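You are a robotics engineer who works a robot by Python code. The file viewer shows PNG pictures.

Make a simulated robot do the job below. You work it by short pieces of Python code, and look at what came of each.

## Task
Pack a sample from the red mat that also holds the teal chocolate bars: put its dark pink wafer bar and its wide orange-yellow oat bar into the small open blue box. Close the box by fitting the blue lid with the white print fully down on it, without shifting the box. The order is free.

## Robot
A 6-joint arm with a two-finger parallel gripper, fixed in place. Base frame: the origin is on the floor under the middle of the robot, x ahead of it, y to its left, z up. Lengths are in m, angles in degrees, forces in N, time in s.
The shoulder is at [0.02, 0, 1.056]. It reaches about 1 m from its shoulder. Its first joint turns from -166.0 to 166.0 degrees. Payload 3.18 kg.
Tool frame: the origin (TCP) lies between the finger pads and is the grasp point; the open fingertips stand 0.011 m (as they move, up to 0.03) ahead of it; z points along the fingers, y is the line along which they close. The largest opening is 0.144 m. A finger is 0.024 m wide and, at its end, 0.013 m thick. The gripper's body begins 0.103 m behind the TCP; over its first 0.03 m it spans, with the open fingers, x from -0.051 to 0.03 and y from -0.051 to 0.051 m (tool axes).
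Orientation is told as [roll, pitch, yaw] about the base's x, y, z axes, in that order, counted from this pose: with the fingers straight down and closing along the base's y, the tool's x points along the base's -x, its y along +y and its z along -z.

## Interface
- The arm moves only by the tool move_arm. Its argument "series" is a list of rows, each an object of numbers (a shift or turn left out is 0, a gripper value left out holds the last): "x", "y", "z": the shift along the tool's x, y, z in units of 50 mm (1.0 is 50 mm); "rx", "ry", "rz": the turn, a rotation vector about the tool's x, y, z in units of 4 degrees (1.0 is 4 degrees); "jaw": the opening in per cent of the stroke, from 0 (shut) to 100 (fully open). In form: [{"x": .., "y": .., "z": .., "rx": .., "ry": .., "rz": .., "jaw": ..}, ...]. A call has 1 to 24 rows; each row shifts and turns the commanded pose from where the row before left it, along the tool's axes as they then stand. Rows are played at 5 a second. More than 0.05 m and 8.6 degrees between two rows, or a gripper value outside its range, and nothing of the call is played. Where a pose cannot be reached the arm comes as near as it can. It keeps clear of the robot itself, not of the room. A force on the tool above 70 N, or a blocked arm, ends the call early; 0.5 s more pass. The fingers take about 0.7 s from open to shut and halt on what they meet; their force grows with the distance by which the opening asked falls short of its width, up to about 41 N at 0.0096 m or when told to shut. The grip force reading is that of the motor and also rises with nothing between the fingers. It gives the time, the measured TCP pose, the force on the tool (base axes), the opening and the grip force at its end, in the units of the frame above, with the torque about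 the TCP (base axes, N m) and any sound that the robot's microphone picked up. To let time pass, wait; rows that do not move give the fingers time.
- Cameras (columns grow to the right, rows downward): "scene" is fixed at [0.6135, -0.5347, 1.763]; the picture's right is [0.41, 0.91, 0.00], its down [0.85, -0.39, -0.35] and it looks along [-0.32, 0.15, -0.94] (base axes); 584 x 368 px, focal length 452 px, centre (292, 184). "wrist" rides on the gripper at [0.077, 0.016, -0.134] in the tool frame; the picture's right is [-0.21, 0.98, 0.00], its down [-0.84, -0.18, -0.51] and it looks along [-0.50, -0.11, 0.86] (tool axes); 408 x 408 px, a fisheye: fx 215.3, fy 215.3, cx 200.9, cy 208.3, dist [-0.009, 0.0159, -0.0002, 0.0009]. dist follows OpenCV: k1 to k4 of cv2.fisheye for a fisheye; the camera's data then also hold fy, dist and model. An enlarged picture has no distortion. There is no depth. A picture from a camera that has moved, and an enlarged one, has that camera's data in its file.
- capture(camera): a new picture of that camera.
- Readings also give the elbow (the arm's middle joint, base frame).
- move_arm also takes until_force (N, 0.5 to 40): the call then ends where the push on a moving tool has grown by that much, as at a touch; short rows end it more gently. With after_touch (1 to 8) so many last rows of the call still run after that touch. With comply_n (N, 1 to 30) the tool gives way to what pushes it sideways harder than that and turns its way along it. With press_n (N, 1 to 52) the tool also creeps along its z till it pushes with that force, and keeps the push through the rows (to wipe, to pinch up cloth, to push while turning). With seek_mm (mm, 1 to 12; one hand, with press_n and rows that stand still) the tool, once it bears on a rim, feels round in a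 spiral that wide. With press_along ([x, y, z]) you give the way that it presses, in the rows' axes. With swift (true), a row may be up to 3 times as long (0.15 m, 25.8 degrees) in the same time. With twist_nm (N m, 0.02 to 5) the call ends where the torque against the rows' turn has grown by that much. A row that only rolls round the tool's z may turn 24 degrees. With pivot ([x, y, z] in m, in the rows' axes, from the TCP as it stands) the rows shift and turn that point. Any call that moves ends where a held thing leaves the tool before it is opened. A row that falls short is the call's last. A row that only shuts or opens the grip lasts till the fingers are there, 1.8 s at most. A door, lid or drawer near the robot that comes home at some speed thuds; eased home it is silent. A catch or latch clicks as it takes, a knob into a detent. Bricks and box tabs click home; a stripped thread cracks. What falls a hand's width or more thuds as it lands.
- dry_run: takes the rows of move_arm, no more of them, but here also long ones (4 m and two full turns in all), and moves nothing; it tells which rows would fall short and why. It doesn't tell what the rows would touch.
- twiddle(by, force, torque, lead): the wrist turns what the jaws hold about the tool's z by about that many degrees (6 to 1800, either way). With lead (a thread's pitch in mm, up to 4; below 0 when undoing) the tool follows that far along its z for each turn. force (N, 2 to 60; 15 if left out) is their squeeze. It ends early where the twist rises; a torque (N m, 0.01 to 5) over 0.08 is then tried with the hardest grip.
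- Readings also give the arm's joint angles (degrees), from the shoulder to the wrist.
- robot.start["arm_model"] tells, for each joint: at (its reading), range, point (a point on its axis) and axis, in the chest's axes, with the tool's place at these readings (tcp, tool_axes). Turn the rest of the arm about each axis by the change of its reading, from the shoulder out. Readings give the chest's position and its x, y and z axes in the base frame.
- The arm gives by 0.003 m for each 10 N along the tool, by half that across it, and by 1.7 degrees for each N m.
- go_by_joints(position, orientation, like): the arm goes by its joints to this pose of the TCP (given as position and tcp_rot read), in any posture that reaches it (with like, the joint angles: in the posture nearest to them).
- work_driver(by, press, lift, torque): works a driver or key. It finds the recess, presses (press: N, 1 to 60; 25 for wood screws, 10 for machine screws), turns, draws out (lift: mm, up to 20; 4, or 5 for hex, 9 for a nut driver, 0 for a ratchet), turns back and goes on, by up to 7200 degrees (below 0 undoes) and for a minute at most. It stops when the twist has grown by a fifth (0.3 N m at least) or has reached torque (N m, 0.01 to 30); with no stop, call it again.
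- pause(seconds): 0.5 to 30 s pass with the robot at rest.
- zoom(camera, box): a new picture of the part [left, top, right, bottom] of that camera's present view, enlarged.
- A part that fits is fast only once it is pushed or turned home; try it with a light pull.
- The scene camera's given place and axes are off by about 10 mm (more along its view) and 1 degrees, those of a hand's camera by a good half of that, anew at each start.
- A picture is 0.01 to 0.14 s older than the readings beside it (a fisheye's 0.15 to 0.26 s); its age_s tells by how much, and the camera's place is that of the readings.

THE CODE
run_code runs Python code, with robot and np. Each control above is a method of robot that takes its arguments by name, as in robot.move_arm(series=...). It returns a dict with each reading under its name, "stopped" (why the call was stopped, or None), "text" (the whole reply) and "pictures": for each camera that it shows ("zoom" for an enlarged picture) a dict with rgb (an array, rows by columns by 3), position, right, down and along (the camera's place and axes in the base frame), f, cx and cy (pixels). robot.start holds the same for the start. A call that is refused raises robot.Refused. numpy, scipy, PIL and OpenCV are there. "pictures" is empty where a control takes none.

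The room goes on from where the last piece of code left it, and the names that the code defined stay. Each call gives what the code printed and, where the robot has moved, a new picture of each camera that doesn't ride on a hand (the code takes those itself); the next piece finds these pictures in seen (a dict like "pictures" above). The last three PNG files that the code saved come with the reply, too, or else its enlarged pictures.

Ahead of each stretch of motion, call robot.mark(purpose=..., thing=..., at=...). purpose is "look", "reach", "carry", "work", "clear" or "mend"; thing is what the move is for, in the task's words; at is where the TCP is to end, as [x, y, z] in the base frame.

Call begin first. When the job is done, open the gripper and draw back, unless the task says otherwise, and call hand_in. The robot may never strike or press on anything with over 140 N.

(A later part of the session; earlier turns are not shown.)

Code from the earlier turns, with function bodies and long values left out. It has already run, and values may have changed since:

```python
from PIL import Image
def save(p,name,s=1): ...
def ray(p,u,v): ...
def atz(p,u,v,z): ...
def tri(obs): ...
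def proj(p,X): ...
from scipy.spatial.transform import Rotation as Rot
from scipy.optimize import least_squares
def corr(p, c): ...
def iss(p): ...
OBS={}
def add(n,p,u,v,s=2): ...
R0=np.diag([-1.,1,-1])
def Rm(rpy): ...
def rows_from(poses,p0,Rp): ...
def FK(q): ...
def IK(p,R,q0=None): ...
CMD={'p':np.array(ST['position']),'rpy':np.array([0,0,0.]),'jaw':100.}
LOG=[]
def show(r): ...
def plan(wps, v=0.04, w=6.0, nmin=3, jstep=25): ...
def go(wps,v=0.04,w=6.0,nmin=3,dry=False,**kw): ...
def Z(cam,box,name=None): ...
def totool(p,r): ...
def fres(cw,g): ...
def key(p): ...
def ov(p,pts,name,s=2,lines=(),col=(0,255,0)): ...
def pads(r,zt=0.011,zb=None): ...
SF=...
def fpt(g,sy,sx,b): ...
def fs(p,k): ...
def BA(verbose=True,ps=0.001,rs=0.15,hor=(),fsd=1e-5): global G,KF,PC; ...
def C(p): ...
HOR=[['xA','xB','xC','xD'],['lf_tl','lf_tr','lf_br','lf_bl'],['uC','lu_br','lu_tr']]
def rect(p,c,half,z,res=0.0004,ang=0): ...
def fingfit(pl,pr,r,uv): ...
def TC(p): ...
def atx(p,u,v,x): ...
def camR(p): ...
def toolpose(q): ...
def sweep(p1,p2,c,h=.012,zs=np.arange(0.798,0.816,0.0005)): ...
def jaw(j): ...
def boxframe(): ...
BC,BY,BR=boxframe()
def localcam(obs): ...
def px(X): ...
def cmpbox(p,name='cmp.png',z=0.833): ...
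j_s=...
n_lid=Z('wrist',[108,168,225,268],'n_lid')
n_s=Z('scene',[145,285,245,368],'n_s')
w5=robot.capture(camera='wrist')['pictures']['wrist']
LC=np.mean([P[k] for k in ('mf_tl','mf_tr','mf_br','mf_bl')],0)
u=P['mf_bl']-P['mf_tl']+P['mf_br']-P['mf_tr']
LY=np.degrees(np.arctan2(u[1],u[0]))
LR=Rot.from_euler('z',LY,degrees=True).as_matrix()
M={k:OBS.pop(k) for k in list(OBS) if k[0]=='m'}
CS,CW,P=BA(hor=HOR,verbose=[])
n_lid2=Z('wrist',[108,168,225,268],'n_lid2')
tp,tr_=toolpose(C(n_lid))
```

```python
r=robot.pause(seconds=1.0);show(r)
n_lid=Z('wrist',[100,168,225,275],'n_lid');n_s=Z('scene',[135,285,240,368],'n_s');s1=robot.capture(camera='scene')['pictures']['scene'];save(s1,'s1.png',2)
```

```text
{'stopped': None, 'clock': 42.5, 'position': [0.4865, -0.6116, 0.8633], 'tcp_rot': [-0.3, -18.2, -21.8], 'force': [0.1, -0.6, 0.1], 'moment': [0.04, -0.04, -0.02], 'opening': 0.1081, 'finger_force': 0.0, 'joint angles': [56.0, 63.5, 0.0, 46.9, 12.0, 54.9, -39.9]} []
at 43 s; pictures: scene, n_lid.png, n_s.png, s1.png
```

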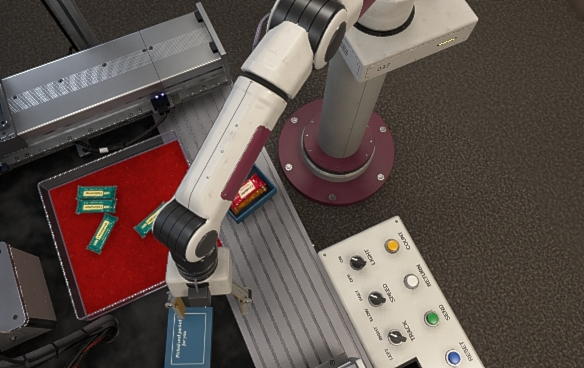

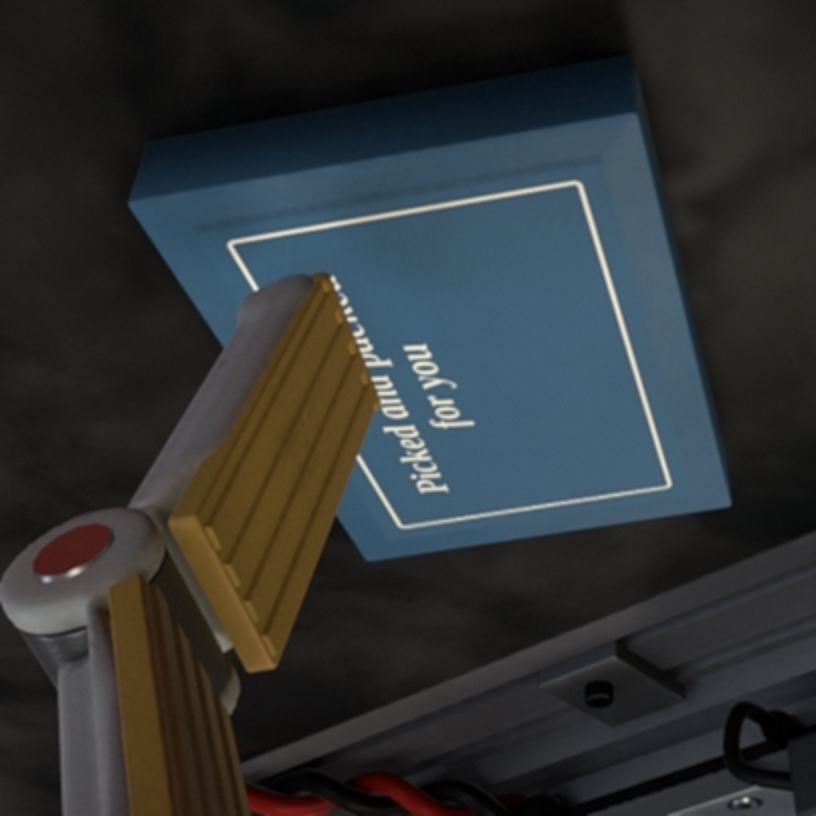

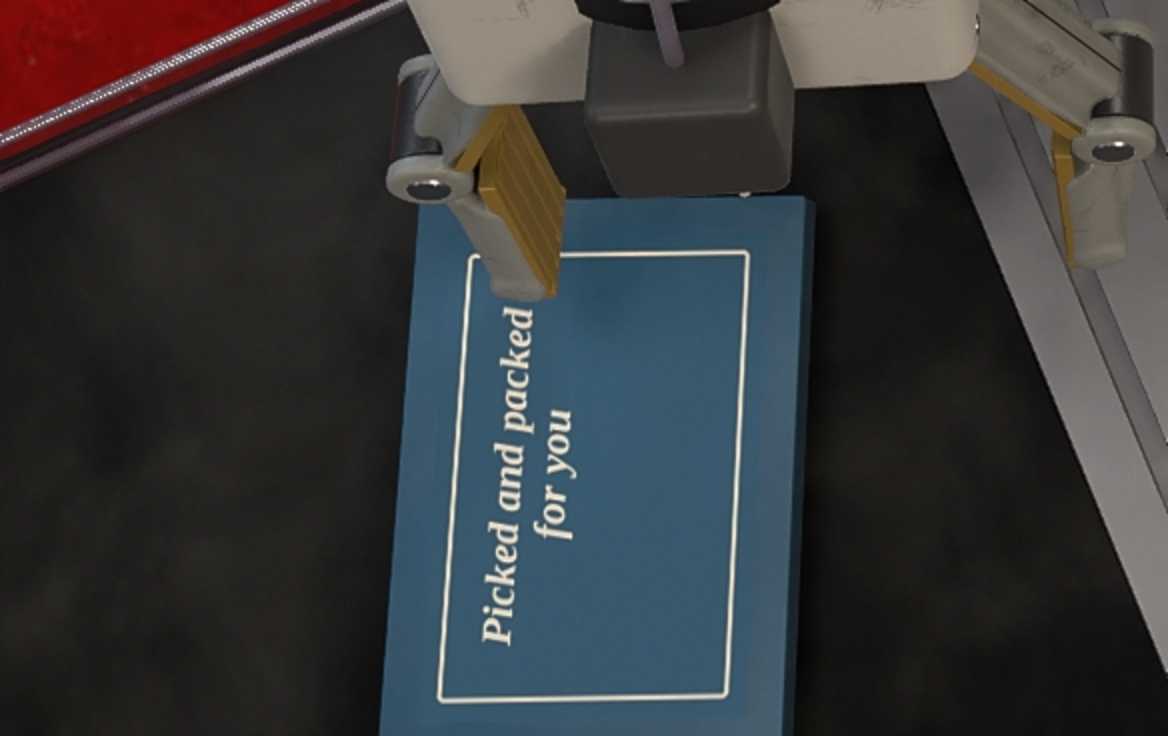

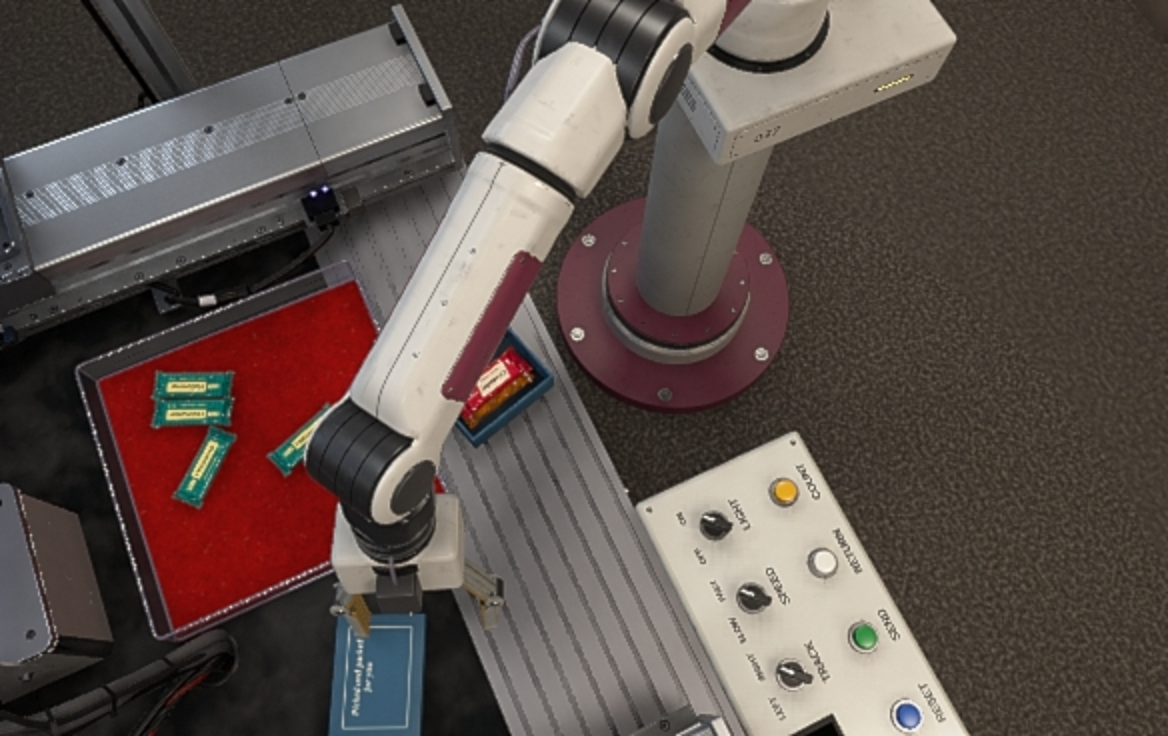

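```python
for n,a,b in [('mf_tl',(471,256),(229,244)),('mf_tr',(748,252),(579,182)),('mf_br',(726,696),(670,486)),('mf_bl',(439,700),(402,527)),('m_tr',(805,196),(638,111))]: add(n,n_s,*a);add(n,n_lid,*b)
HOR2=HOR+[['mf_tl','mf_tr','mf_br','mf_bl','lf_tr']]
CS,CW,P=BA(hor=HOR2,verbose=[k for k in OBS if k[0] in 'mx'])
LC=np.mean([P[k] for k in ('mf_tl','mf_tr','mf_br','mf_bl')],0);u=P['mf_bl']-P['mf_tl']+P['mf_br']-P['mf_tr'];LY=np.degrees(np.arctan2(u[1],u[0]));LR=Rot.from_euler('z',LY,degrees=True).as_matrix();print(LC,LY)
tp,tr_=toolpose(C(n_lid));print(tp,tr_,CMD)
for t in (26,27,28,29):
  for off in (0.002,-0.006):
    g=LC+LR@[off-0.027*np.sin(np.radians(t)),0,0];g[2]=0.8312
    print(t,off,g,*IK(g,Rm([0,-t,LY]),[60,50,0,70,0,40,0]),*IK(g+[-0.004,0.002,0.027],Rm([0,-t,LY]),[60,50,0,70,0,40,0]))
t=28;g=LC+LR@[0.0-0.027*np.sin(np.radians(t)),0,0];g[2]=0.8312
print(robot.dry_run(series=rows_from([(g+[-0.004,0.002,0.027],Rm([0,-t,LY]),None),(g,Rm([0,-t,LY]),None),(g+[-0.015,0.015,0.07],Rm([0,-t,LY]),None),([0.288,-0.452,0.90],Rm([0,-t,-74]),None),([0.288,-0.452,0.87],Rm([0,-t,-74]),None),([0.288,-0.452,0.85],Rm([0,-t,-74]),None)],CMD['p'],Rm(CMD['rpy'])))['text'])
for z in (0.90,0.88,0.866,0.851): print(z,IK(np.array([0.287,-0.452,z]),Rm([0,-t,-74]),[57,33,0,117,-60,12,75]))
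```

```text
cost 84.16506039546778 264
scene [0.0123 0.0035 0.0248] [-0.5183  1.1073  0.0606] sd [0.0013 0.0016 0.0019] [0.1016 0.0832 0.0939]
wrist [-0.005  -0.003  -0.0161] [0.6217 0.0732 0.4916] sd [0.0004 0.0007 0.001 ] [0.1048 0.098  0.094 ] [-0.0014  0.2142  0.0541 -0.0012 -0.9971]
xA [ 0.2673 -0.5274  0.8323] [0.8, 0.7, 0.5]
xB [ 0.2369 -0.4223  0.8328] [0.6, 0.3, 1.0, 0.8]
xC [ 0.313  -0.4005  0.8329] [1.8, 0.6, 0.2, 0.8]
xD [ 0.3431 -0.5058  0.8322] [1.0, 0.7, 1.6]
mf_tl [ 0.4636 -0.6867  0.8154] [0.7, 0.6]
mf_tr [ 0.4884 -0.631   0.8152] [0.3, 0.2]
mf_br [ 0.5718 -0.6682  0.8151] [0.2, 0.2]
mf_bl [ 0.5468 -0.7238  0.8152] [0.2, 0.2]
m_tr [ 0.4825 -0.6151  0.8144] [0.7, 0.5]
fing [ 0.012   0.011  -0.0458  0.073   0.0119  0.0747] [ 0.4 -0.1 -0.3 -0.4 -0.2  0.6 -0.2  0.2  0.4  0.1 -0.1  0.2 -0.3  0.
 -0.8  0.8] [-0.3 -0.2  0.2 -0.7  0.6 -0.6  0.4  0.7  0.6  0.8] kf 1.4858198768219322e-08 -4.512887056360072e-08
[ 0.2287 -0.5769  0.9831] [ 0.0016  0.0001 -0.0013] [-0.0411  0.0855  0.1039]
[ 0.2721 -0.3394  0.9842] [-0.0005  0.0001  0.0016] [ 0.0061 -0.0132  0.1321]
[ 0.3552 -0.352   1.0699] [-0.0008 -0.003  -0.002 ] [ 0.0457  0.0964 -0.46  ]
[ 0.3556 -0.4741  1.0418] [0.0004 0.0009 0.0002] [ 0.1105 -0.0964  0.0099]
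[ 0.3593 -0.586   0.9726] [ 0.001  -0.0007  0.    ] [0.1118 0.0312 0.0729]
[ 0.3609 -0.0124  1.0888] [ 0.0005 -0.0001 -0.001 ] [-0.0406  0.0687  0.0264]
[ 0.3871 -0.5515  0.9673] [-0.0004  0.0002  0.0006] [-0.0436 -0.0305  0.0421]
[ 0.5176 -0.6775  0.8152] -24.01659854240572
[ 0.4876 -0.6103  0.8641] [ -0.4037 -18.1236 -21.8167] {'p': array([ 0.4873, -0.6106,  0.864 ]), 'rpy': array([  0.    , -18.    , -21.7979]), 'jaw': np.float64(76.0)}
26 0.002 [ 0.5086 -0.6735  0.8312] [ 58.6  80.4   0.   18.5  16.6  60.3 -40.2] 0.0 [ 58.8  75.8  -0.   23.9  16.8  59.6 -40.6] 0.0
26 -0.006 [ 0.5013 -0.6702  0.8312] [ 58.9  75.7   0.   28.7  17.8  55.1 -42.5] 0.0 [ 59.1  72.3  -0.   31.5  17.7  55.8 -42.5] 0.0
27 0.002 [ 0.5083 -0.6733  0.8312] [ 58.8  77.4   0.   25.4  18.2  55.9 -42.2] 0.0 [ 59.   73.7   0.   28.8  18.2  56.2 -42.3] 0.0
27 -0.006 [ 0.501  -0.67    0.8312] [ 59.1  74.1   0.   32.4  19.2  52.4 -44.1] 0.0 [ 59.3  70.9   0.   34.8  19.1  53.3 -43.9] 0.0
28 0.002 [ 0.5079 -0.6731  0.8312] [ 59.   75.5   0.   29.8  19.7  52.9 -43.9] 0.0 [ 59.2  72.1   0.   32.5  19.6  53.5 -43.8] 0.0
28 -0.006 [ 0.5006 -0.6699  0.8312] [ 59.3  72.9   0.   35.5  20.7  50.1 -45.7] 0.0 [ 59.5  69.7   0.   37.6  20.5  51.1 -45.4] 0.0
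29 0.002 [ 0.5075 -0.6729  0.8312] [ 59.2  74.1   0.   33.2  21.3  50.3 -45.6] 0.0 [ 59.4  70.8   0.   35.6  21.1  51.2 -45.4] 0.0
29 -0.006 [ 0.5002 -0.6697  0.8312] [ 59.6  71.8  -0.   38.2  22.3  47.9 -47.3] 0.0 [ 59.7  68.7  -0.   40.2  22.   49.  -47. ] 0.0
every row is in reach
0.9 (array([ 54.9,  23.9,  -0. , 124.2, -60. ,  10.2,  76.6]), np.float64(0.0))
0.88 (array([ 54.9,  26.5,   0. , 124.9, -77.4,   9.1,  94.2]), np.float64(0.0))
0.866 (array([ 54.9,  28.3,  -0. , 125.2, -91.1,   8.8, 108.1]), np.float64(0.0))
0.851 (array([  54.9,   30.3,   -0. ,  125.5, -105.3,    9.2,  122.5]), np.float64(0.0))
at 43 s; pictures: scene
```

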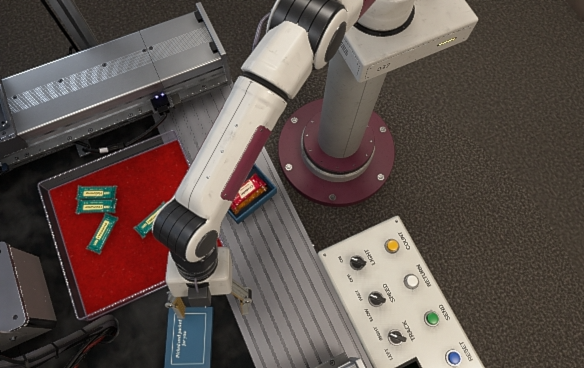

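```python
TL=27.5;g=LC+LR@[0.0-0.027*np.sin(np.radians(TL)),0,0];g[2]=0.8312
robot.mark(purpose='reach',thing='blue lid with the white print',at=[round(float(a),4) for a in g])
r=go([([0.494,-0.640,0.862],[0,-23.3,-23],None),(g+[-0.004,0.002,0.024],[0,-TL,LY],None)],v=0.022,w=3.5)
if r:
    o_lid=Z('wrist',[115,125,290,255]);ov(o_lid,np.array([P[k] for k in P if k[0]=='m']),'o_lid.png',2)
    o_s=Z('scene',[135,285,240,368]);ov(o_s,np.array([P[k] for k in P if k[0]=='m']),'o_s.png',2)
    o_b=Z('scene',[195,150,295,235],'o_b')
```

```text
{'stopped': None, 'clock': 44.7, 'position': [0.5014, -0.6714, 0.8556], 'tcp_rot': [0.2, -27.6, -24.1], 'force': [0.8, -1.5, 1.1], 'moment': [-0.01, -0.01, 0.04], 'opening': 0.1081, 'finger_force': 0.0, 'joint angles': [59.3, 72.8, 0.0, 31.5, 19.3, 54.4, -43.6]} []
at 45 s; pictures: scene, o_lid.png, o_s.png, o_b.png
```

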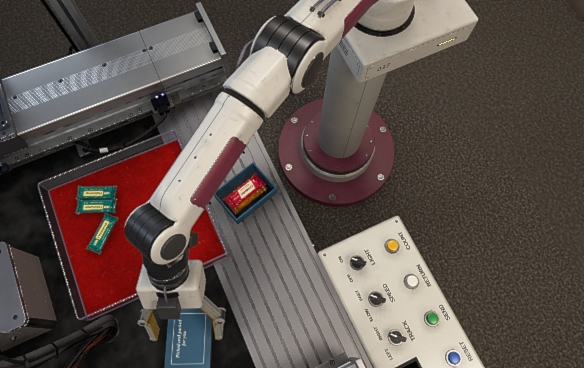

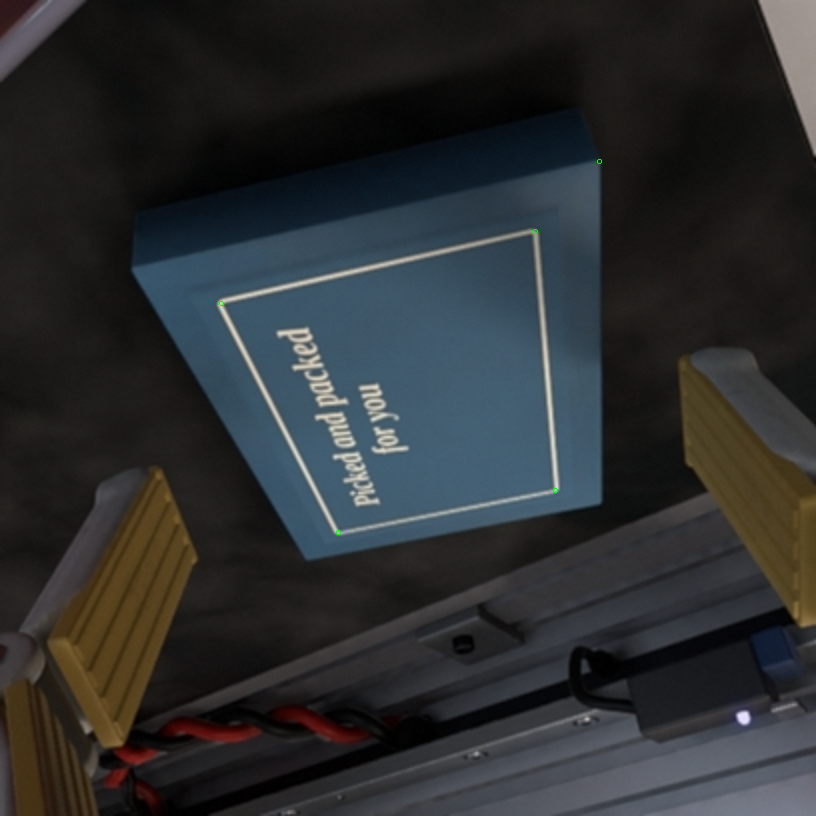

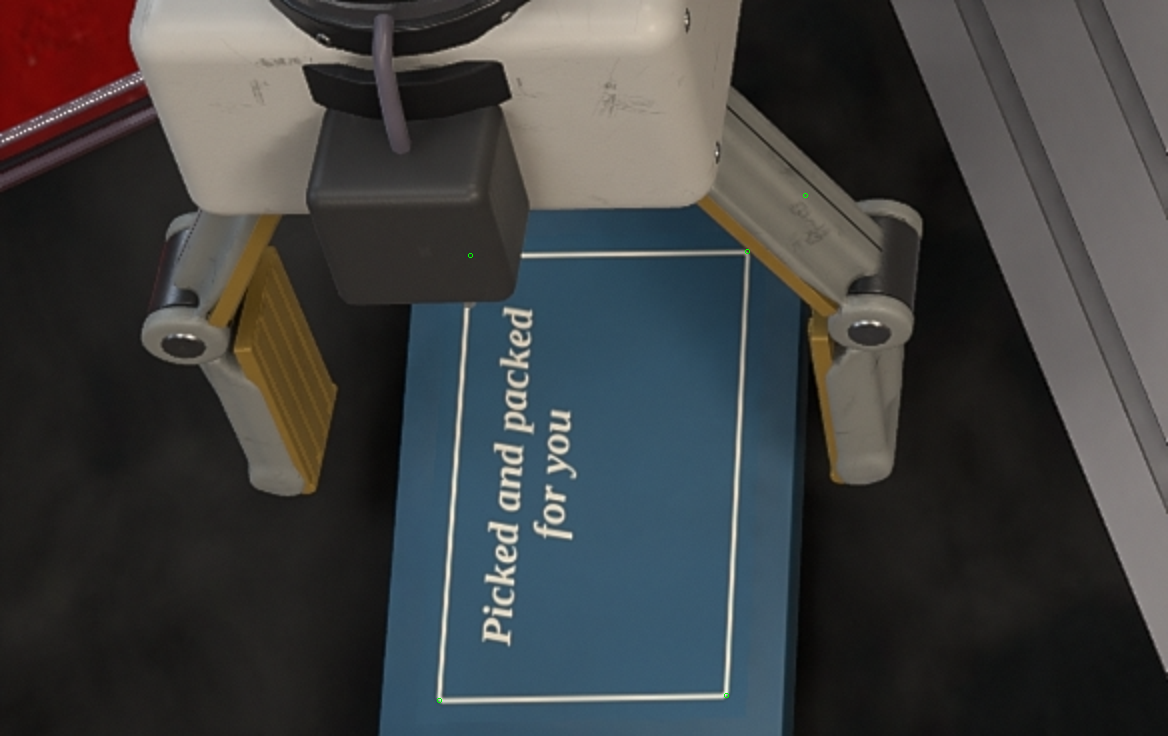

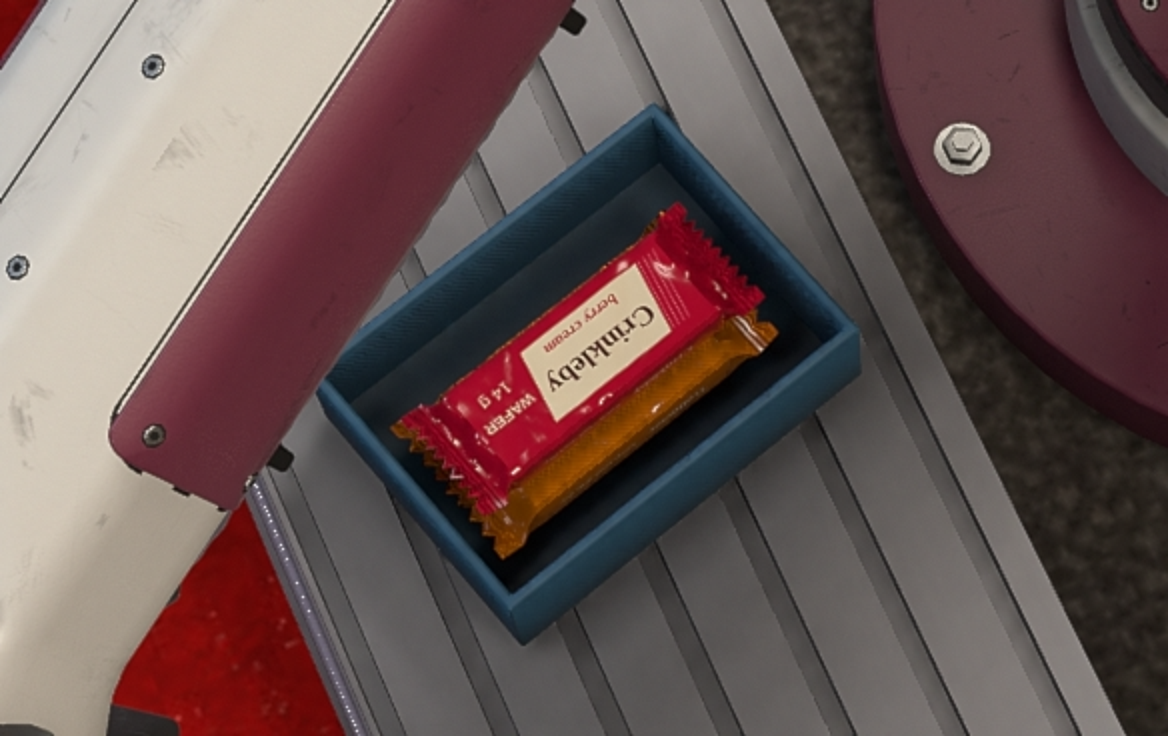

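```python
r=go([(g,None,68)],v=0.011,until_force=5)
if r and not r['stopped']:
    r=jaw(54.5);r=robot.pause(seconds=0.5);show(r)
p_lid=Z('wrist',[110,140,295,270]);ov(p_lid,np.array([P[k] for k in P if k[0]=='m']),'p_lid.png',2)
p_s=Z('scene',[135,285,240,368]);ov(p_s,np.array([P[k] for k in P if k[0]=='m']),'p_s.png',2)
RG=r
```

```text
{'stopped': None, 'clock': 46.2, 'position': [0.5061, -0.6727, 0.8309], 'tcp_rot': [0.2, -27.6, -24.1], 'force': [-0.3, -0.4, -0.1], 'moment': [-0.01, 0.0, -0.01], 'opening': 0.0971, 'finger_force': 0.1, 'joint angles': [59.0, 75.8, 0.0, 28.9, 19.3, 53.9, -43.4]} []
{'stopped': None, 'clock': 47.2, 'position': [0.5062, -0.6727, 0.831], 'tcp_rot': [0.2, -27.6, -24.1], 'force': [0.1, 0.8, -0.2], 'moment': [0.01, -0.01, 0.01], 'opening': 0.0855, 'finger_force': 25.3, 'joint angles': [59.0, 75.8, 0.0, 28.9, 19.3, 53.9, -43.4]} []
{'stopped': None, 'clock': 47.7, 'position': [0.5061, -0.6727, 0.831], 'tcp_rot': [0.2, -27.6, -24.1], 'force': [-0.4, 0.8, 0.5], 'moment': [0.0, 0.0, 0.01], 'opening': 0.0855, 'finger_force': 26.0, 'joint angles': [59.0, 75.8, 0.0, 28.9, 19.3, 53.9, -43.4]} []
at 48 s; pictures: scene, p_lid.png, p_s.png
```

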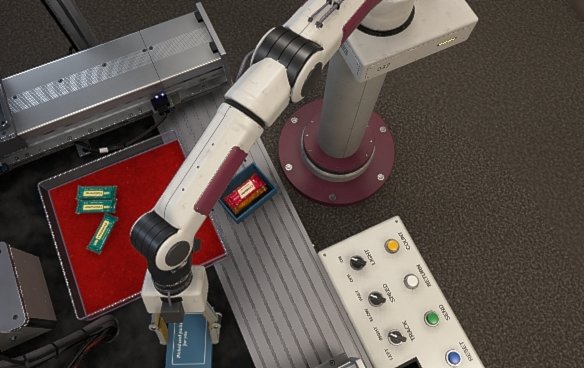

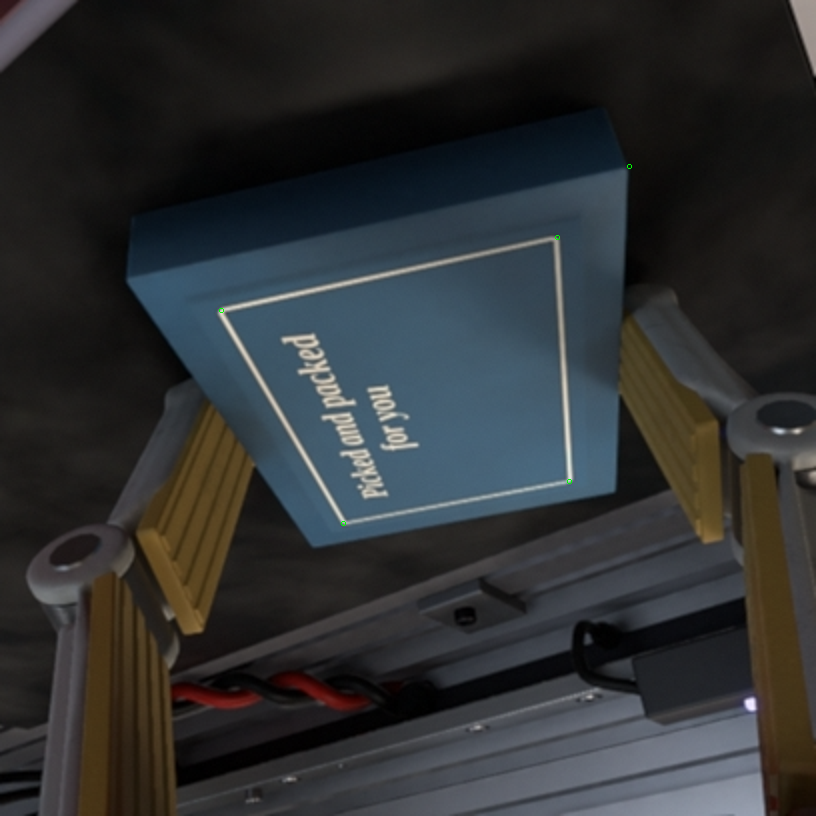

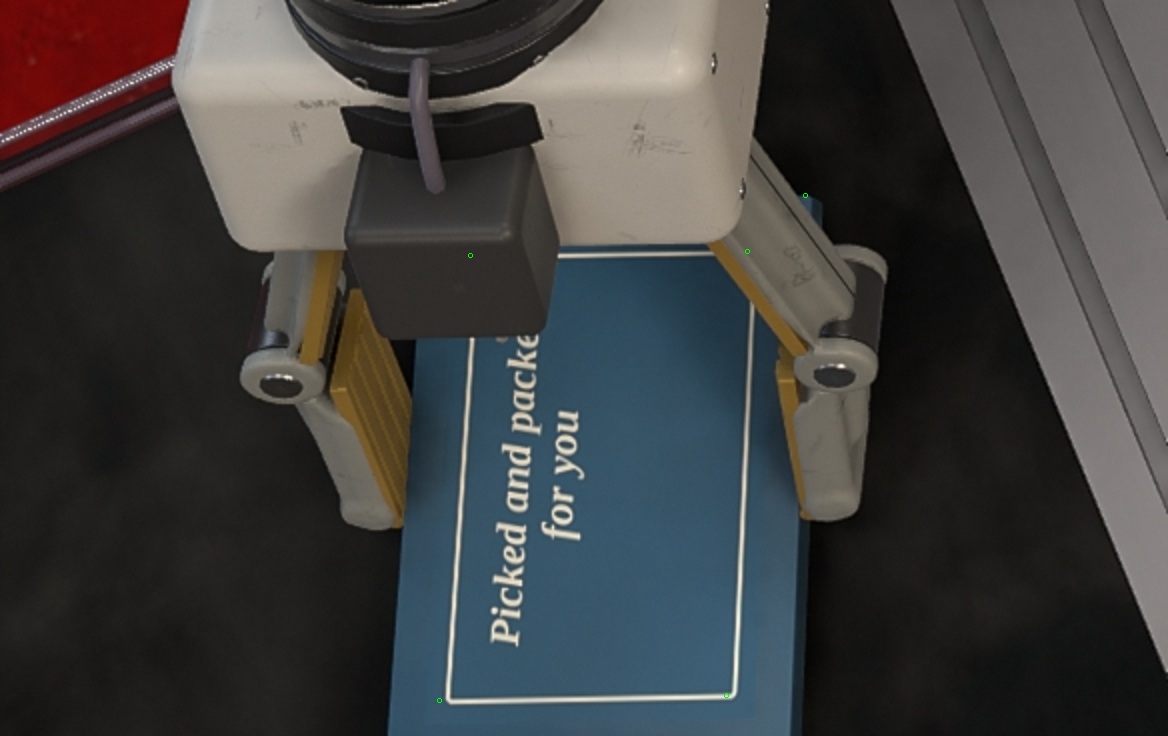

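```python
tp,tr_=toolpose(C(p_lid));print(tp,tr_)
Lt=Rm(tr_).T@(LC-tp);LRt=Rm(tr_).T@LR;print('lid in tool',Lt)
BC0,BY0,BR0=BC.copy(),BY,BR.copy()
BC,BY,BR=boxframe()
BN=BC+BR@[-0.0004,0.0007,0]
Rg=BR@LRt.T;rpy=Rot.from_matrix(Rg@R0.T).as_euler('xyz',degrees=True);print(rpy)
hov=np.array([BN[0],BN[1],BC[2]+0.006+0.0155])-Rg@Lt;print(hov)
hc=hov+[0.0005,0,0]
W=[([0.499,-0.664,0.868],[0,-TL,-25],None),([0.470,-0.625,0.902],[0,-TL,-34],None),([0.385,-0.535,0.908],[0,-TL,-60],None),([0.308,-0.468,0.897],[0,-TL,-73],None),(hc+[0,0,0.010],[0,-TL,BY],None),(hc,[0,-TL,BY],None)]
q=RG['joint angles']
for a in plan(W,v=0.026):
    q,c=IK(a[:3],Rm(a[3:6]),q);print(a[:6],q)
```

```text
[ 0.5067 -0.673   0.831 ] [  0.0209 -27.441  -24.0402]
lid in tool [-0.0032  0.0004  0.0194]
box [ 0.2901 -0.464   0.8326] -73.98496720722547 0.10950183922504898 0.07900667197631242
[  0.0209 -27.441  -74.0086]
[ 0.287  -0.4522  0.8699]
[  0.5054  -0.6716   0.84     0.     -27.5    -24.0733] [ 59.   74.4   0.   30.5  19.2  53.6 -43.4]
[  0.5025  -0.6682   0.8563   0.     -27.5    -24.4653] [ 59.   71.3   0.   34.3  19.2  52.7 -43.3]
[  0.4957  -0.6597   0.8757   0.     -27.5    -25.7559] [ 58.9  66.2  -0.   42.   19.3  49.9 -42.8]
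[  0.484   -0.6435   0.8928   0.     -27.5    -29.4189] [ 58.5  59.4  -0.   53.4  18.7  44.3 -39.9]
[  0.4702  -0.6252   0.902    0.     -27.5    -33.9452] [ 57.9  53.7   0.   63.8  17.6  38.5 -35.4]
[  0.4556  -0.608    0.9041   0.     -27.5    -38.6656] [ 57.4  49.3   0.   72.3  15.7  33.1 -30. ]
[  0.4394  -0.5901   0.9058   0.     -27.5    -44.0997] [ 56.7  45.3   0.   80.2  12.3  28.1 -22.1]
[  0.4222  -0.572    0.907    0.     -27.5    -49.7397] [ 55.9  41.7  -0.   87.2   7.1  23.9 -12. ]
[  0.4045  -0.554    0.9077   0.     -27.5    -55.0776] [55.2 38.6  0.  93.4  0.2 20.5 -0.3]
[  0.3868  -0.5367   0.908    0.     -27.5    -59.6055] [54.7 35.7  0.  99.  -7.4 18.  11.4]
[  0.3688  -0.5199   0.9075   0.     -27.5    -63.4753] [ 54.3  33.2  -0.  104.1 -15.4  16.1  23. ]
[  0.3501  -0.5033   0.9057   0.     -27.5    -67.2001] [ 54.   30.9  -0.  109.  -24.9  14.5  35.9]
[  0.3314  -0.4873   0.9026   0.     -27.5    -70.3715] [ 53.9  28.9   0.  113.6 -34.9  13.2  48.8]
[  0.3134  -0.4724   0.8985   0.     -27.5    -72.5727] [ 54.1  27.2   0.  118.  -44.9  12.   60.8]
[  0.2942  -0.4572   0.8899   0.     -27.5    -73.7108] [ 54.7  26.    0.  122.6 -59.6  10.1  76.2]
[  0.2875  -0.4522   0.8783   0.     -27.5    -73.985 ] [ 55.   26.8   0.  124.4 -73.3   9.   90.2]
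[  0.2875  -0.4522   0.8699   0.     -27.5    -73.985 ] [ 55.   27.8  -0.  124.7 -81.5   8.8  98.4]
at 48 s; pictures: none, as the robot has not moved
```

```python
hc=hc+[0,0,0.002];W[-2]=(hc+[0.0005,-0.0005,0.009],[0,-TL,BY],None);W[-1]=(hc,[0,-TL,BY],None)
robot.mark(purpose='carry',thing='blue lid with the white print',at=[0.2875,-0.4522,0.851])
r=go(W,v=0.026)
if r:
    r=robot.pause(seconds=0.5);show(r);RH=r
    q_lid=Z('wrist',[110,140,295,270],'q_lid');q_s=Z('scene',[195,150,295,235],'q_s');q_e=Z('wrist',[120,112,270,200],'q_e')
```

```text
{'stopped': None, 'clock': 51.4, 'position': [0.2867, -0.4514, 0.8706], 'tcp_rot': [0.1, -27.6, -73.7], 'force': [0.2, 0.4, -1.1], 'moment': [-0.01, 0.0, 0.01], 'opening': 0.0855, 'finger_force': 26.1, 'joint angles': [55.1, 27.7, 0.0, 124.7, -82.0, 8.5, 98.5]} []
{'stopped': None, 'clock': 51.9, 'position': [0.2867, -0.4515, 0.8706], 'tcp_rot': [0.1, -27.6, -73.7], 'force': [-0.2, -0.6, 0.0], 'moment': [0.03, 0.01, -0.01], 'opening': 0.0855, 'finger_force': 25.7, 'joint angles': [55.1, 27.7, 0.0, 124.7, -81.8, 8.5, 98.4]} []
at 52 s; pictures: scene, q_lid.png, q_s.png, q_e.png
```

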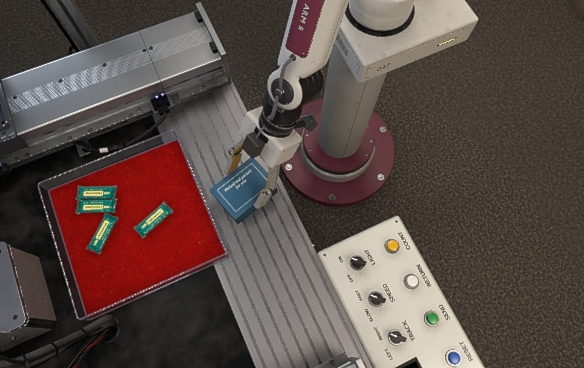

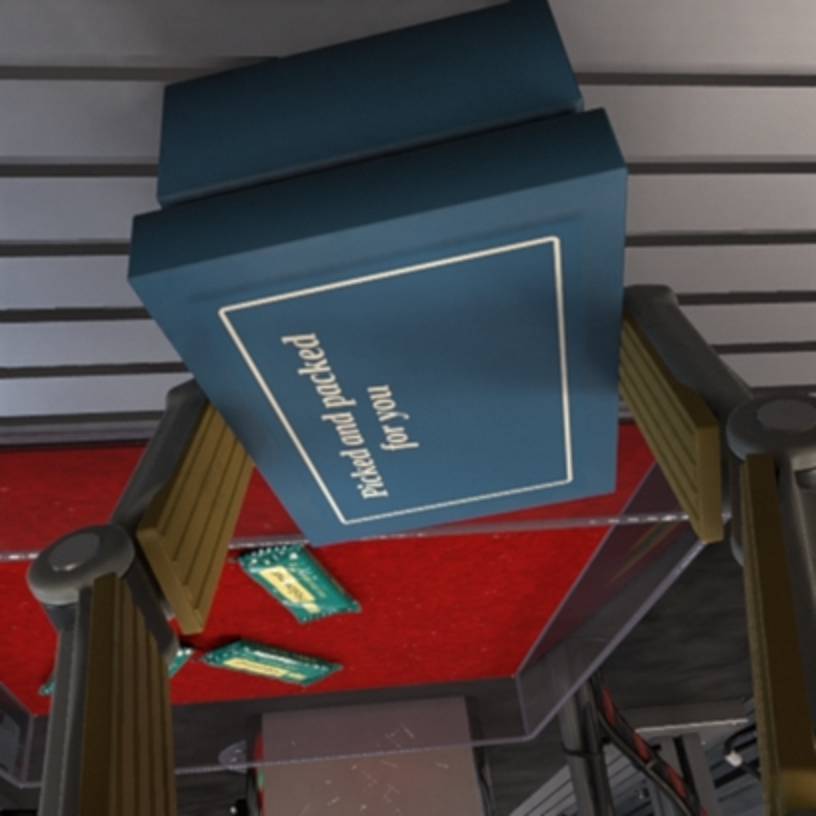

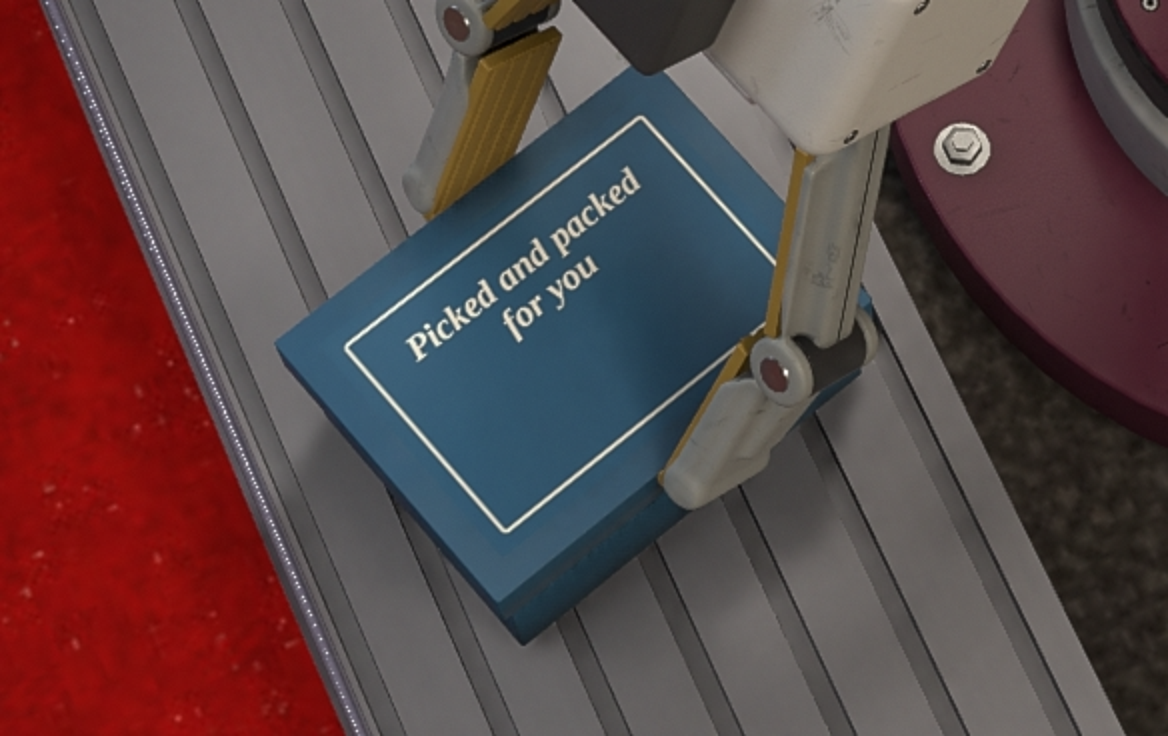

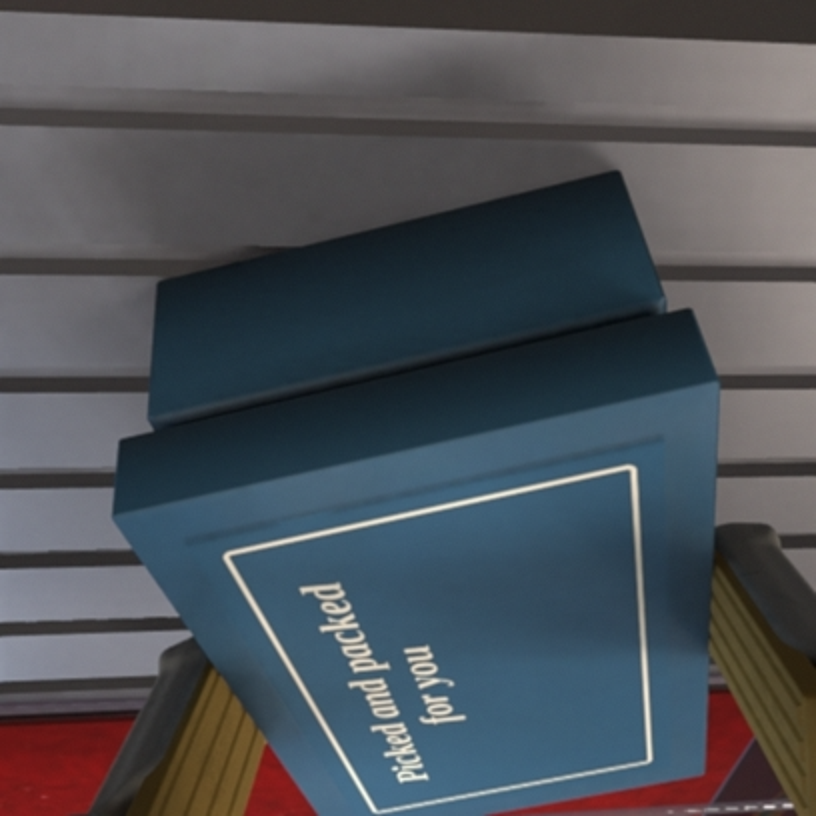

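```python
BO=[(j_s,1,-1,1,307,373),(j_s,-1,-1,1,654,103),(j_s,-1,1,1,858,326),(j_s,1,1,1,508,610),(j_s,-1,1,0,860,373),(j_s,1,1,0,524,645)]
def relfit(bo,lo):
    def cam(p,x): return C(p) if iss(p) else corr(p,CW+x[:6])
    def f(x):
        r=[x[:3]/0.0012,x[3:6]/np.radians(0.15),(x[9:12]-[0.05475,0.0395,0.0333])/0.0002,(x[18:21]-[0.0576,0.0427,0.0155])/0.0002,[x[21]/0.0003]]
        Rb=Rot.from_euler('z',BY+x[8],degrees=True).as_matrix();cb=BC+BR@[x[6],x[7],x[21]]
        Rl=Rb@Rot.from_euler('xyz',x[15:18],degrees=True).as_matrix();cl=cb+Rb@x[12:15]
        for p,sx,sy,top,u,v in bo: r.append((proj(cam(p,x),cb+Rb@[sx*x[9],sy*x[10],(top-1)*x[11]])[0]-[u/2,v/2])/0.5)
        for p,sx,sy,k,u,v in lo:
            X=[sx*0.04565,sy*0.03055,x[20]+0.0004] if k==2 else [sx*x[18],sy*x[19],k*x[20]]
            r.append((proj(cam(p,x),cl+Rl@X)[0]-[u/2,v/2])/0.5)
        return np.concatenate(r)
    x0=np.r_[np.zeros(9),0.05475,0.0395,0.0333,0,0,0.008,0,0,0,0.0576,0.0427,0.0155,0]
    s=least_squares(f,x0,x_scale='jac');x=s.x;sd=np.sqrt(np.diag(np.linalg.inv(s.jac.T@s.jac)))
    print('res',s.fun.round(1));print('box shift mm',x[6:8]*1e3,x[8],'dims',x[9:12],x[18:21])
    print('lid bottom centre vs rim mm',x[12:15]*1e3,'sd',sd[12:15]*1e3,'rot',x[15:18],'sd',sd[15:18])
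    return x
bo=BO+[(q_e,-1,-1,0,157,283),(q_e,-1,1,0,620,169),(q_e,-1,-1,1,147,419),(q_e,-1,1,1,666,299)]
lo=[(q_e,-1,-1,0,119,440),(q_e,-1,1,0,692,307),(q_e,-1,-1,1,112,516),(q_e,-1,1,1,720,379),(q_e,-1,-1,2,226,555),(q_e,-1,1,2,633,467),(q_e,1,1,2,650,761),(q_e,1,-1,2,376,811),(q_lid,1,-1,1,313,546),(q_lid,1,1,1,615,491),
(q_s,-1,-1,2,640,117),(q_s,1,-1,2,346,348),(q_s,1,1,2,505,532),(q_s,1,-1,1,275,344),(q_s,1,1,1,499,602)]
X=relfit(bo,lo)
a=Z('wrist',[122,150,162,190]);b=Z('wrist',[228,122,268,162])
Image.fromarray((255*(np.hstack([a['rgb'],b['rgb']])/255.)**0.6).astype(np.uint8)).resize((1632,816),Image.BICUBIC).save('corners.png')
```

```text
res [-0.9 -0.4  0.9 -0.7 -0.   0.6  0.1  0.4  0.4 -0.1 -0.9 -0.7 -0.4 -0.9
 -0.8 -0.2 -1.   1.1  1.4  1.8 -0.4  0.9 -1.2 -1.   1.   0.2 -0.2 -0.6
  0.7  1.1 -0.3 -0.8  0.4 -0.2 -0.6  0.5 -0.4 -0.1  0.4 -0.1  1.7 -1.6
 -0.8  0.7 -1.4  0.5 -0.2 -0.2  0.8  0.8  0.1  0.1 -0.2  0.1 -0.7 -1.3
 -0.2  0.9  1.1 -0.6 -0.4 -0.6  0.9]
box shift mm [-0.4579  0.662 ] 0.2085375936101363 dims [0.0548 0.0396 0.0334] [0.0576 0.0425 0.0154]
lid bottom centre vs rim mm [ 0.4415 -0.1837  5.752 ] sd [0.1389 0.1036 0.2641] rot [0.0819 0.0423 0.2045] sd [0.1572 0.1582 0.1029]
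at 52 s; pictures: corners.png
```

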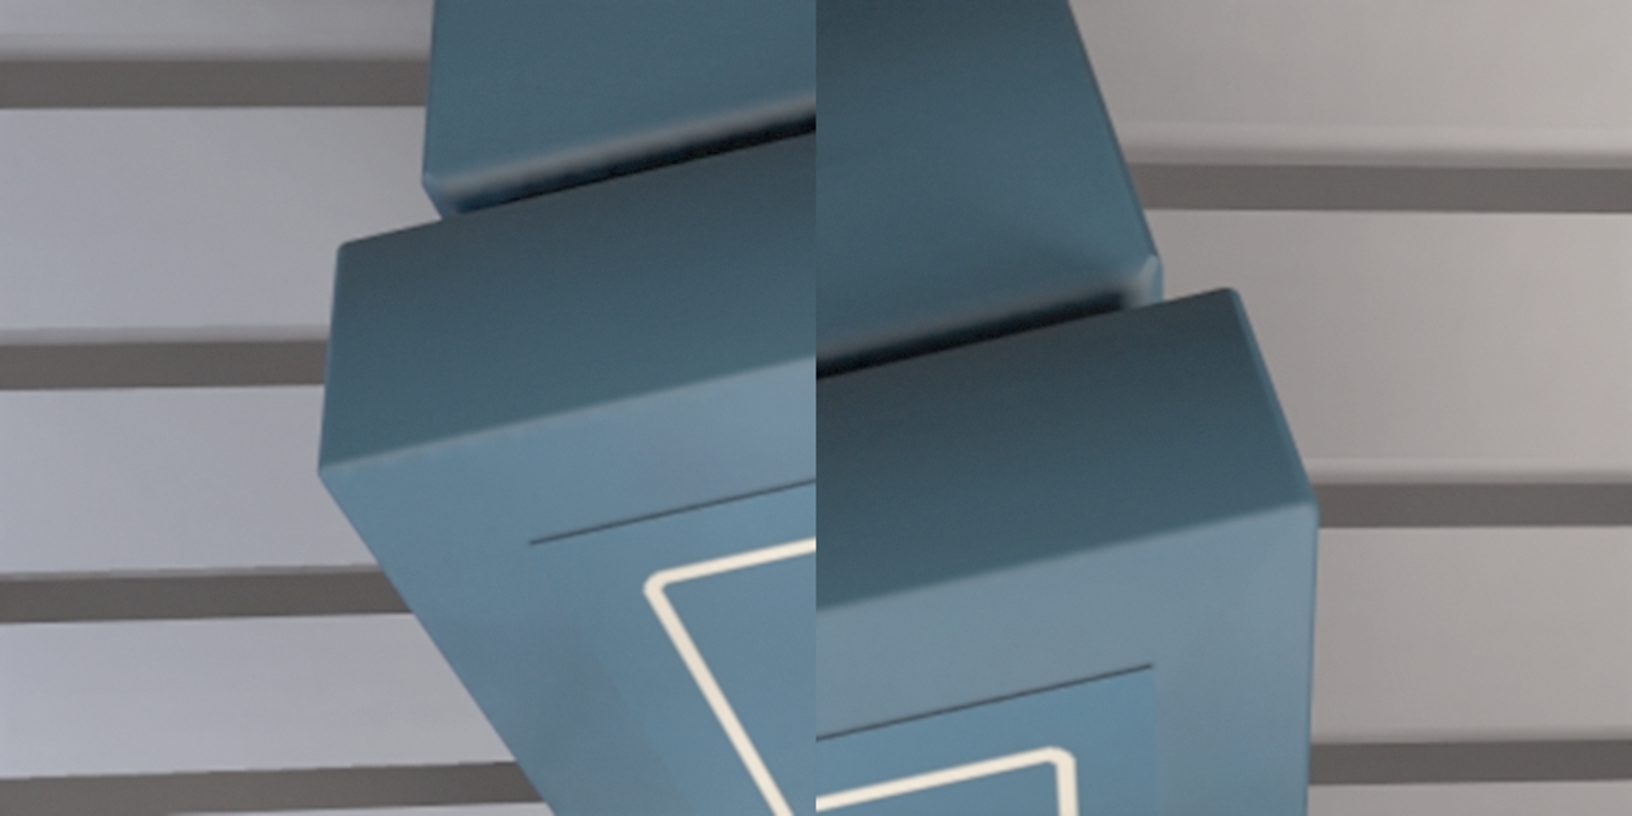

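```python
d=BR@[-0.0004,0.0002,0];p0=CMD['p'].copy();rp=np.array([0,-TL,BY-0.2])
robot.mark(purpose='carry',thing='blue lid with the white print',at=[round(float(a),4) for a in p0+d+[0,0,-0.019]])
r=go([(p0+d+[0,0,-0.003],rp,None),(p0+d+[0,0,-0.020],rp,None)],v=0.0025,until_force=4)
r_s=Z('scene',[195,150,295,235],'r_s');r_e=Z('wrist',[110,135,295,265],'r_e')
```

```text
{'stopped': "stopped in row 6: the force on the tool changed by as much as was asked; the commanded pose now lies on the row's line, as far along as the tool got", 'clock': 53.7, 'position': [0.2858, -0.4515, 0.864], 'tcp_rot': [0.2, -27.6, -74.3], 'force': [-1.0, 0.7, 1.3], 'moment': [0.03, -0.05, 0.0], 'opening': 0.0855, 'finger_force': 25.8, 'joint angles': [55.1, 28.4, 0.0, 125.0, -87.7, 8.6, 104.9]} []
clock: 53.7
position: [0.2858, -0.4515, 0.864]
tcp_rot: [0.2, -27.6, -74.3]
force: [-1.0, 0.7, 1.3]
moment: [0.03, -0.05, 0.0]
opening: 0.0855
finger_force: 25.8
joint angles: [55.1, 28.4, 0.0, 125.0, -87.7, 8.6, 104.9]
elbow: [0.148, -0.1807, 1.3869]
joints allow a turn about the tool's z of: [70.0, -280.0]
chest position: [0.0, -0.0008, 1.0565]
chest axes: [[1.0, 0.0, 0.0], [0.0, 1.0, 0.0], [0.0, 0.0, 1.0]]
stopped in row 6: the force on the tool changed by as much as was asked; the commanded pose now lies on the row's line, as far along as the tool got
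at 54 s; pictures: scene, r_s.png, r_e.png
```

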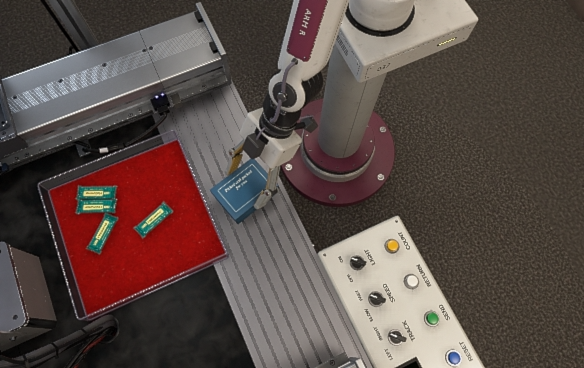

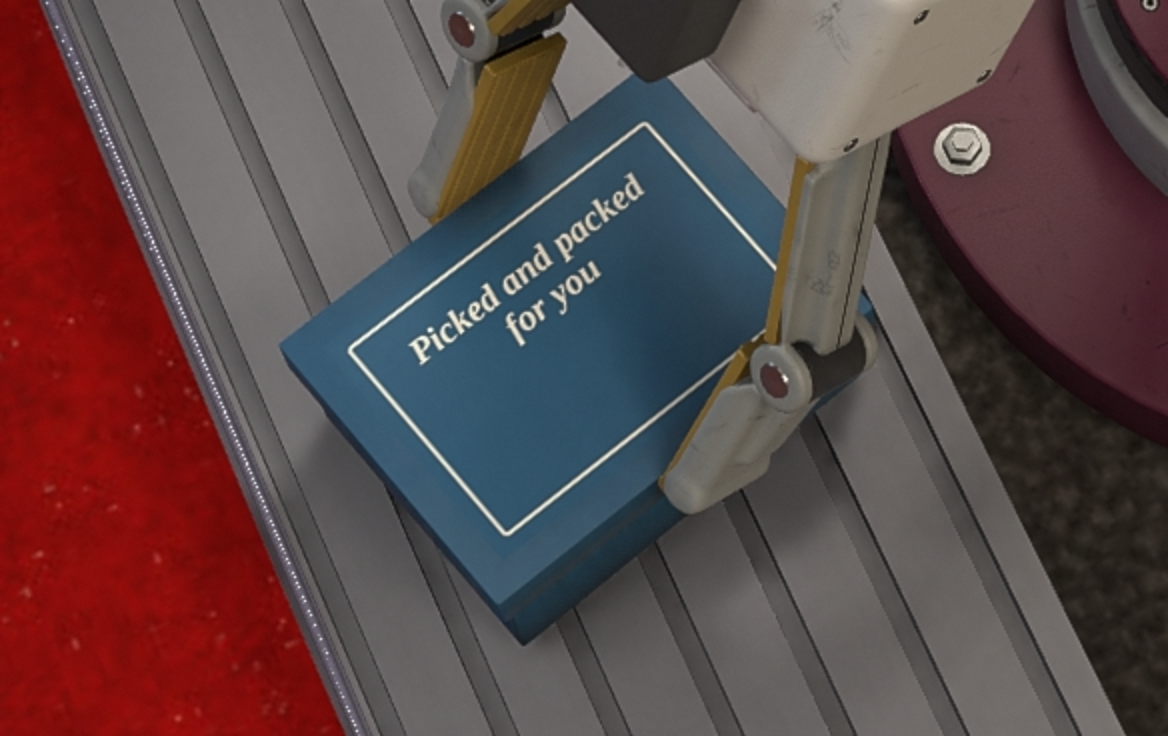

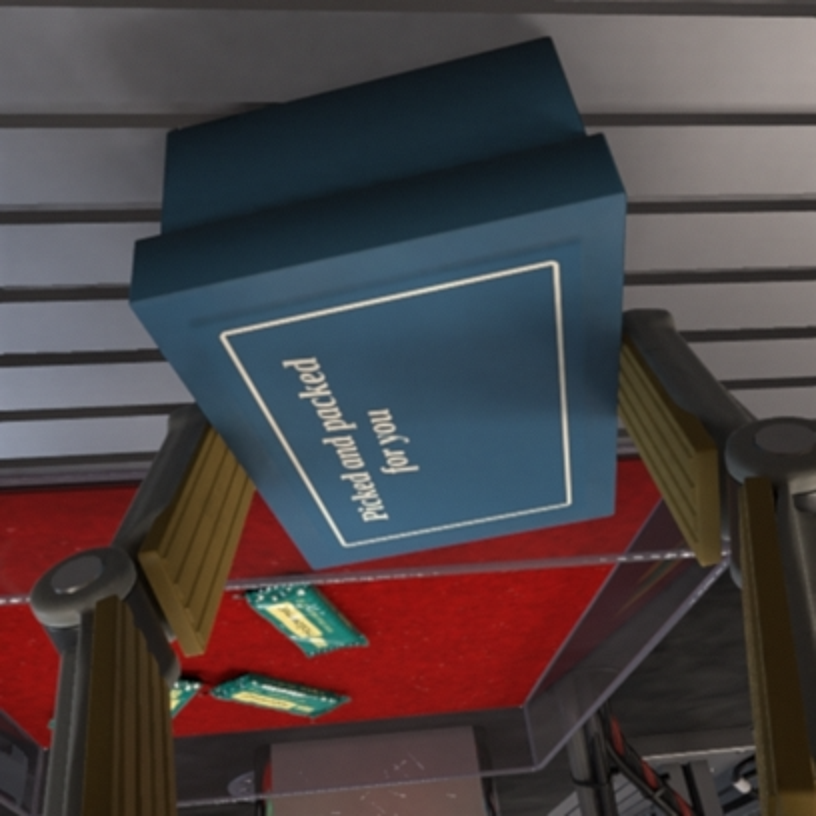

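```python
bo=BO+[(r_e,-1,-1,0,168,132),(r_e,-1,1,0,549,35)]
lo=[(r_e,-1,-1,0,135,241),(r_e,-1,1,0,603,132),(r_e,-1,-1,1,130,303),(r_e,-1,1,1,626,192),(r_e,-1,-1,2,222,335),(r_e,-1,1,2,556,262),(r_e,1,1,2,568,504),(r_e,1,-1,2,346,546),(r_e,1,-1,1,314,569),(r_e,1,1,1,614,514),
(r_s,-1,-1,2,645,123),(r_s,1,-1,2,350,351),(r_s,1,1,2,506,535),(r_s,1,-1,1,279,346),(r_s,1,1,1,499,605)]
X=relfit(bo,lo)
```

```text
res [-0.2  0.4  0.5 -0.4 -0.1  0.1  0.  -0.4  0.7 -0.2 -1.  -0.4 -0.5 -0.2
 -0.1  0.4 -0.1  0.8  1.5  1.6 -0.5  0.6 -1.1 -1.2  0.9 -0.2 -0.2 -0.8
  1.3  0.3 -0.5  0.6 -0.2 -0.2  0.5  0.2  0.4 -0.5 -0.6 -0.1 -0.3  1.5
 -0.5 -1.  -0.5  0.5  0.4 -0.2  0.2 -0.7 -0.6 -1.6 -0.8  1.   1.  -0.4
 -0.6 -0.   0.3]
box shift mm [-0.4304  0.7624] 0.19622897692433205 dims [0.0548 0.0394 0.0334] [0.0576 0.0425 0.0154]
lid bottom centre vs rim mm [-0.1425 -0.6411  0.6482] sd [0.1454 0.1373 0.3561] rot [ 0.0856 -0.0405 -0.2871] sd [0.1796 0.173  0.1147]
at 54 s; pictures: none, as the robot has not moved
```

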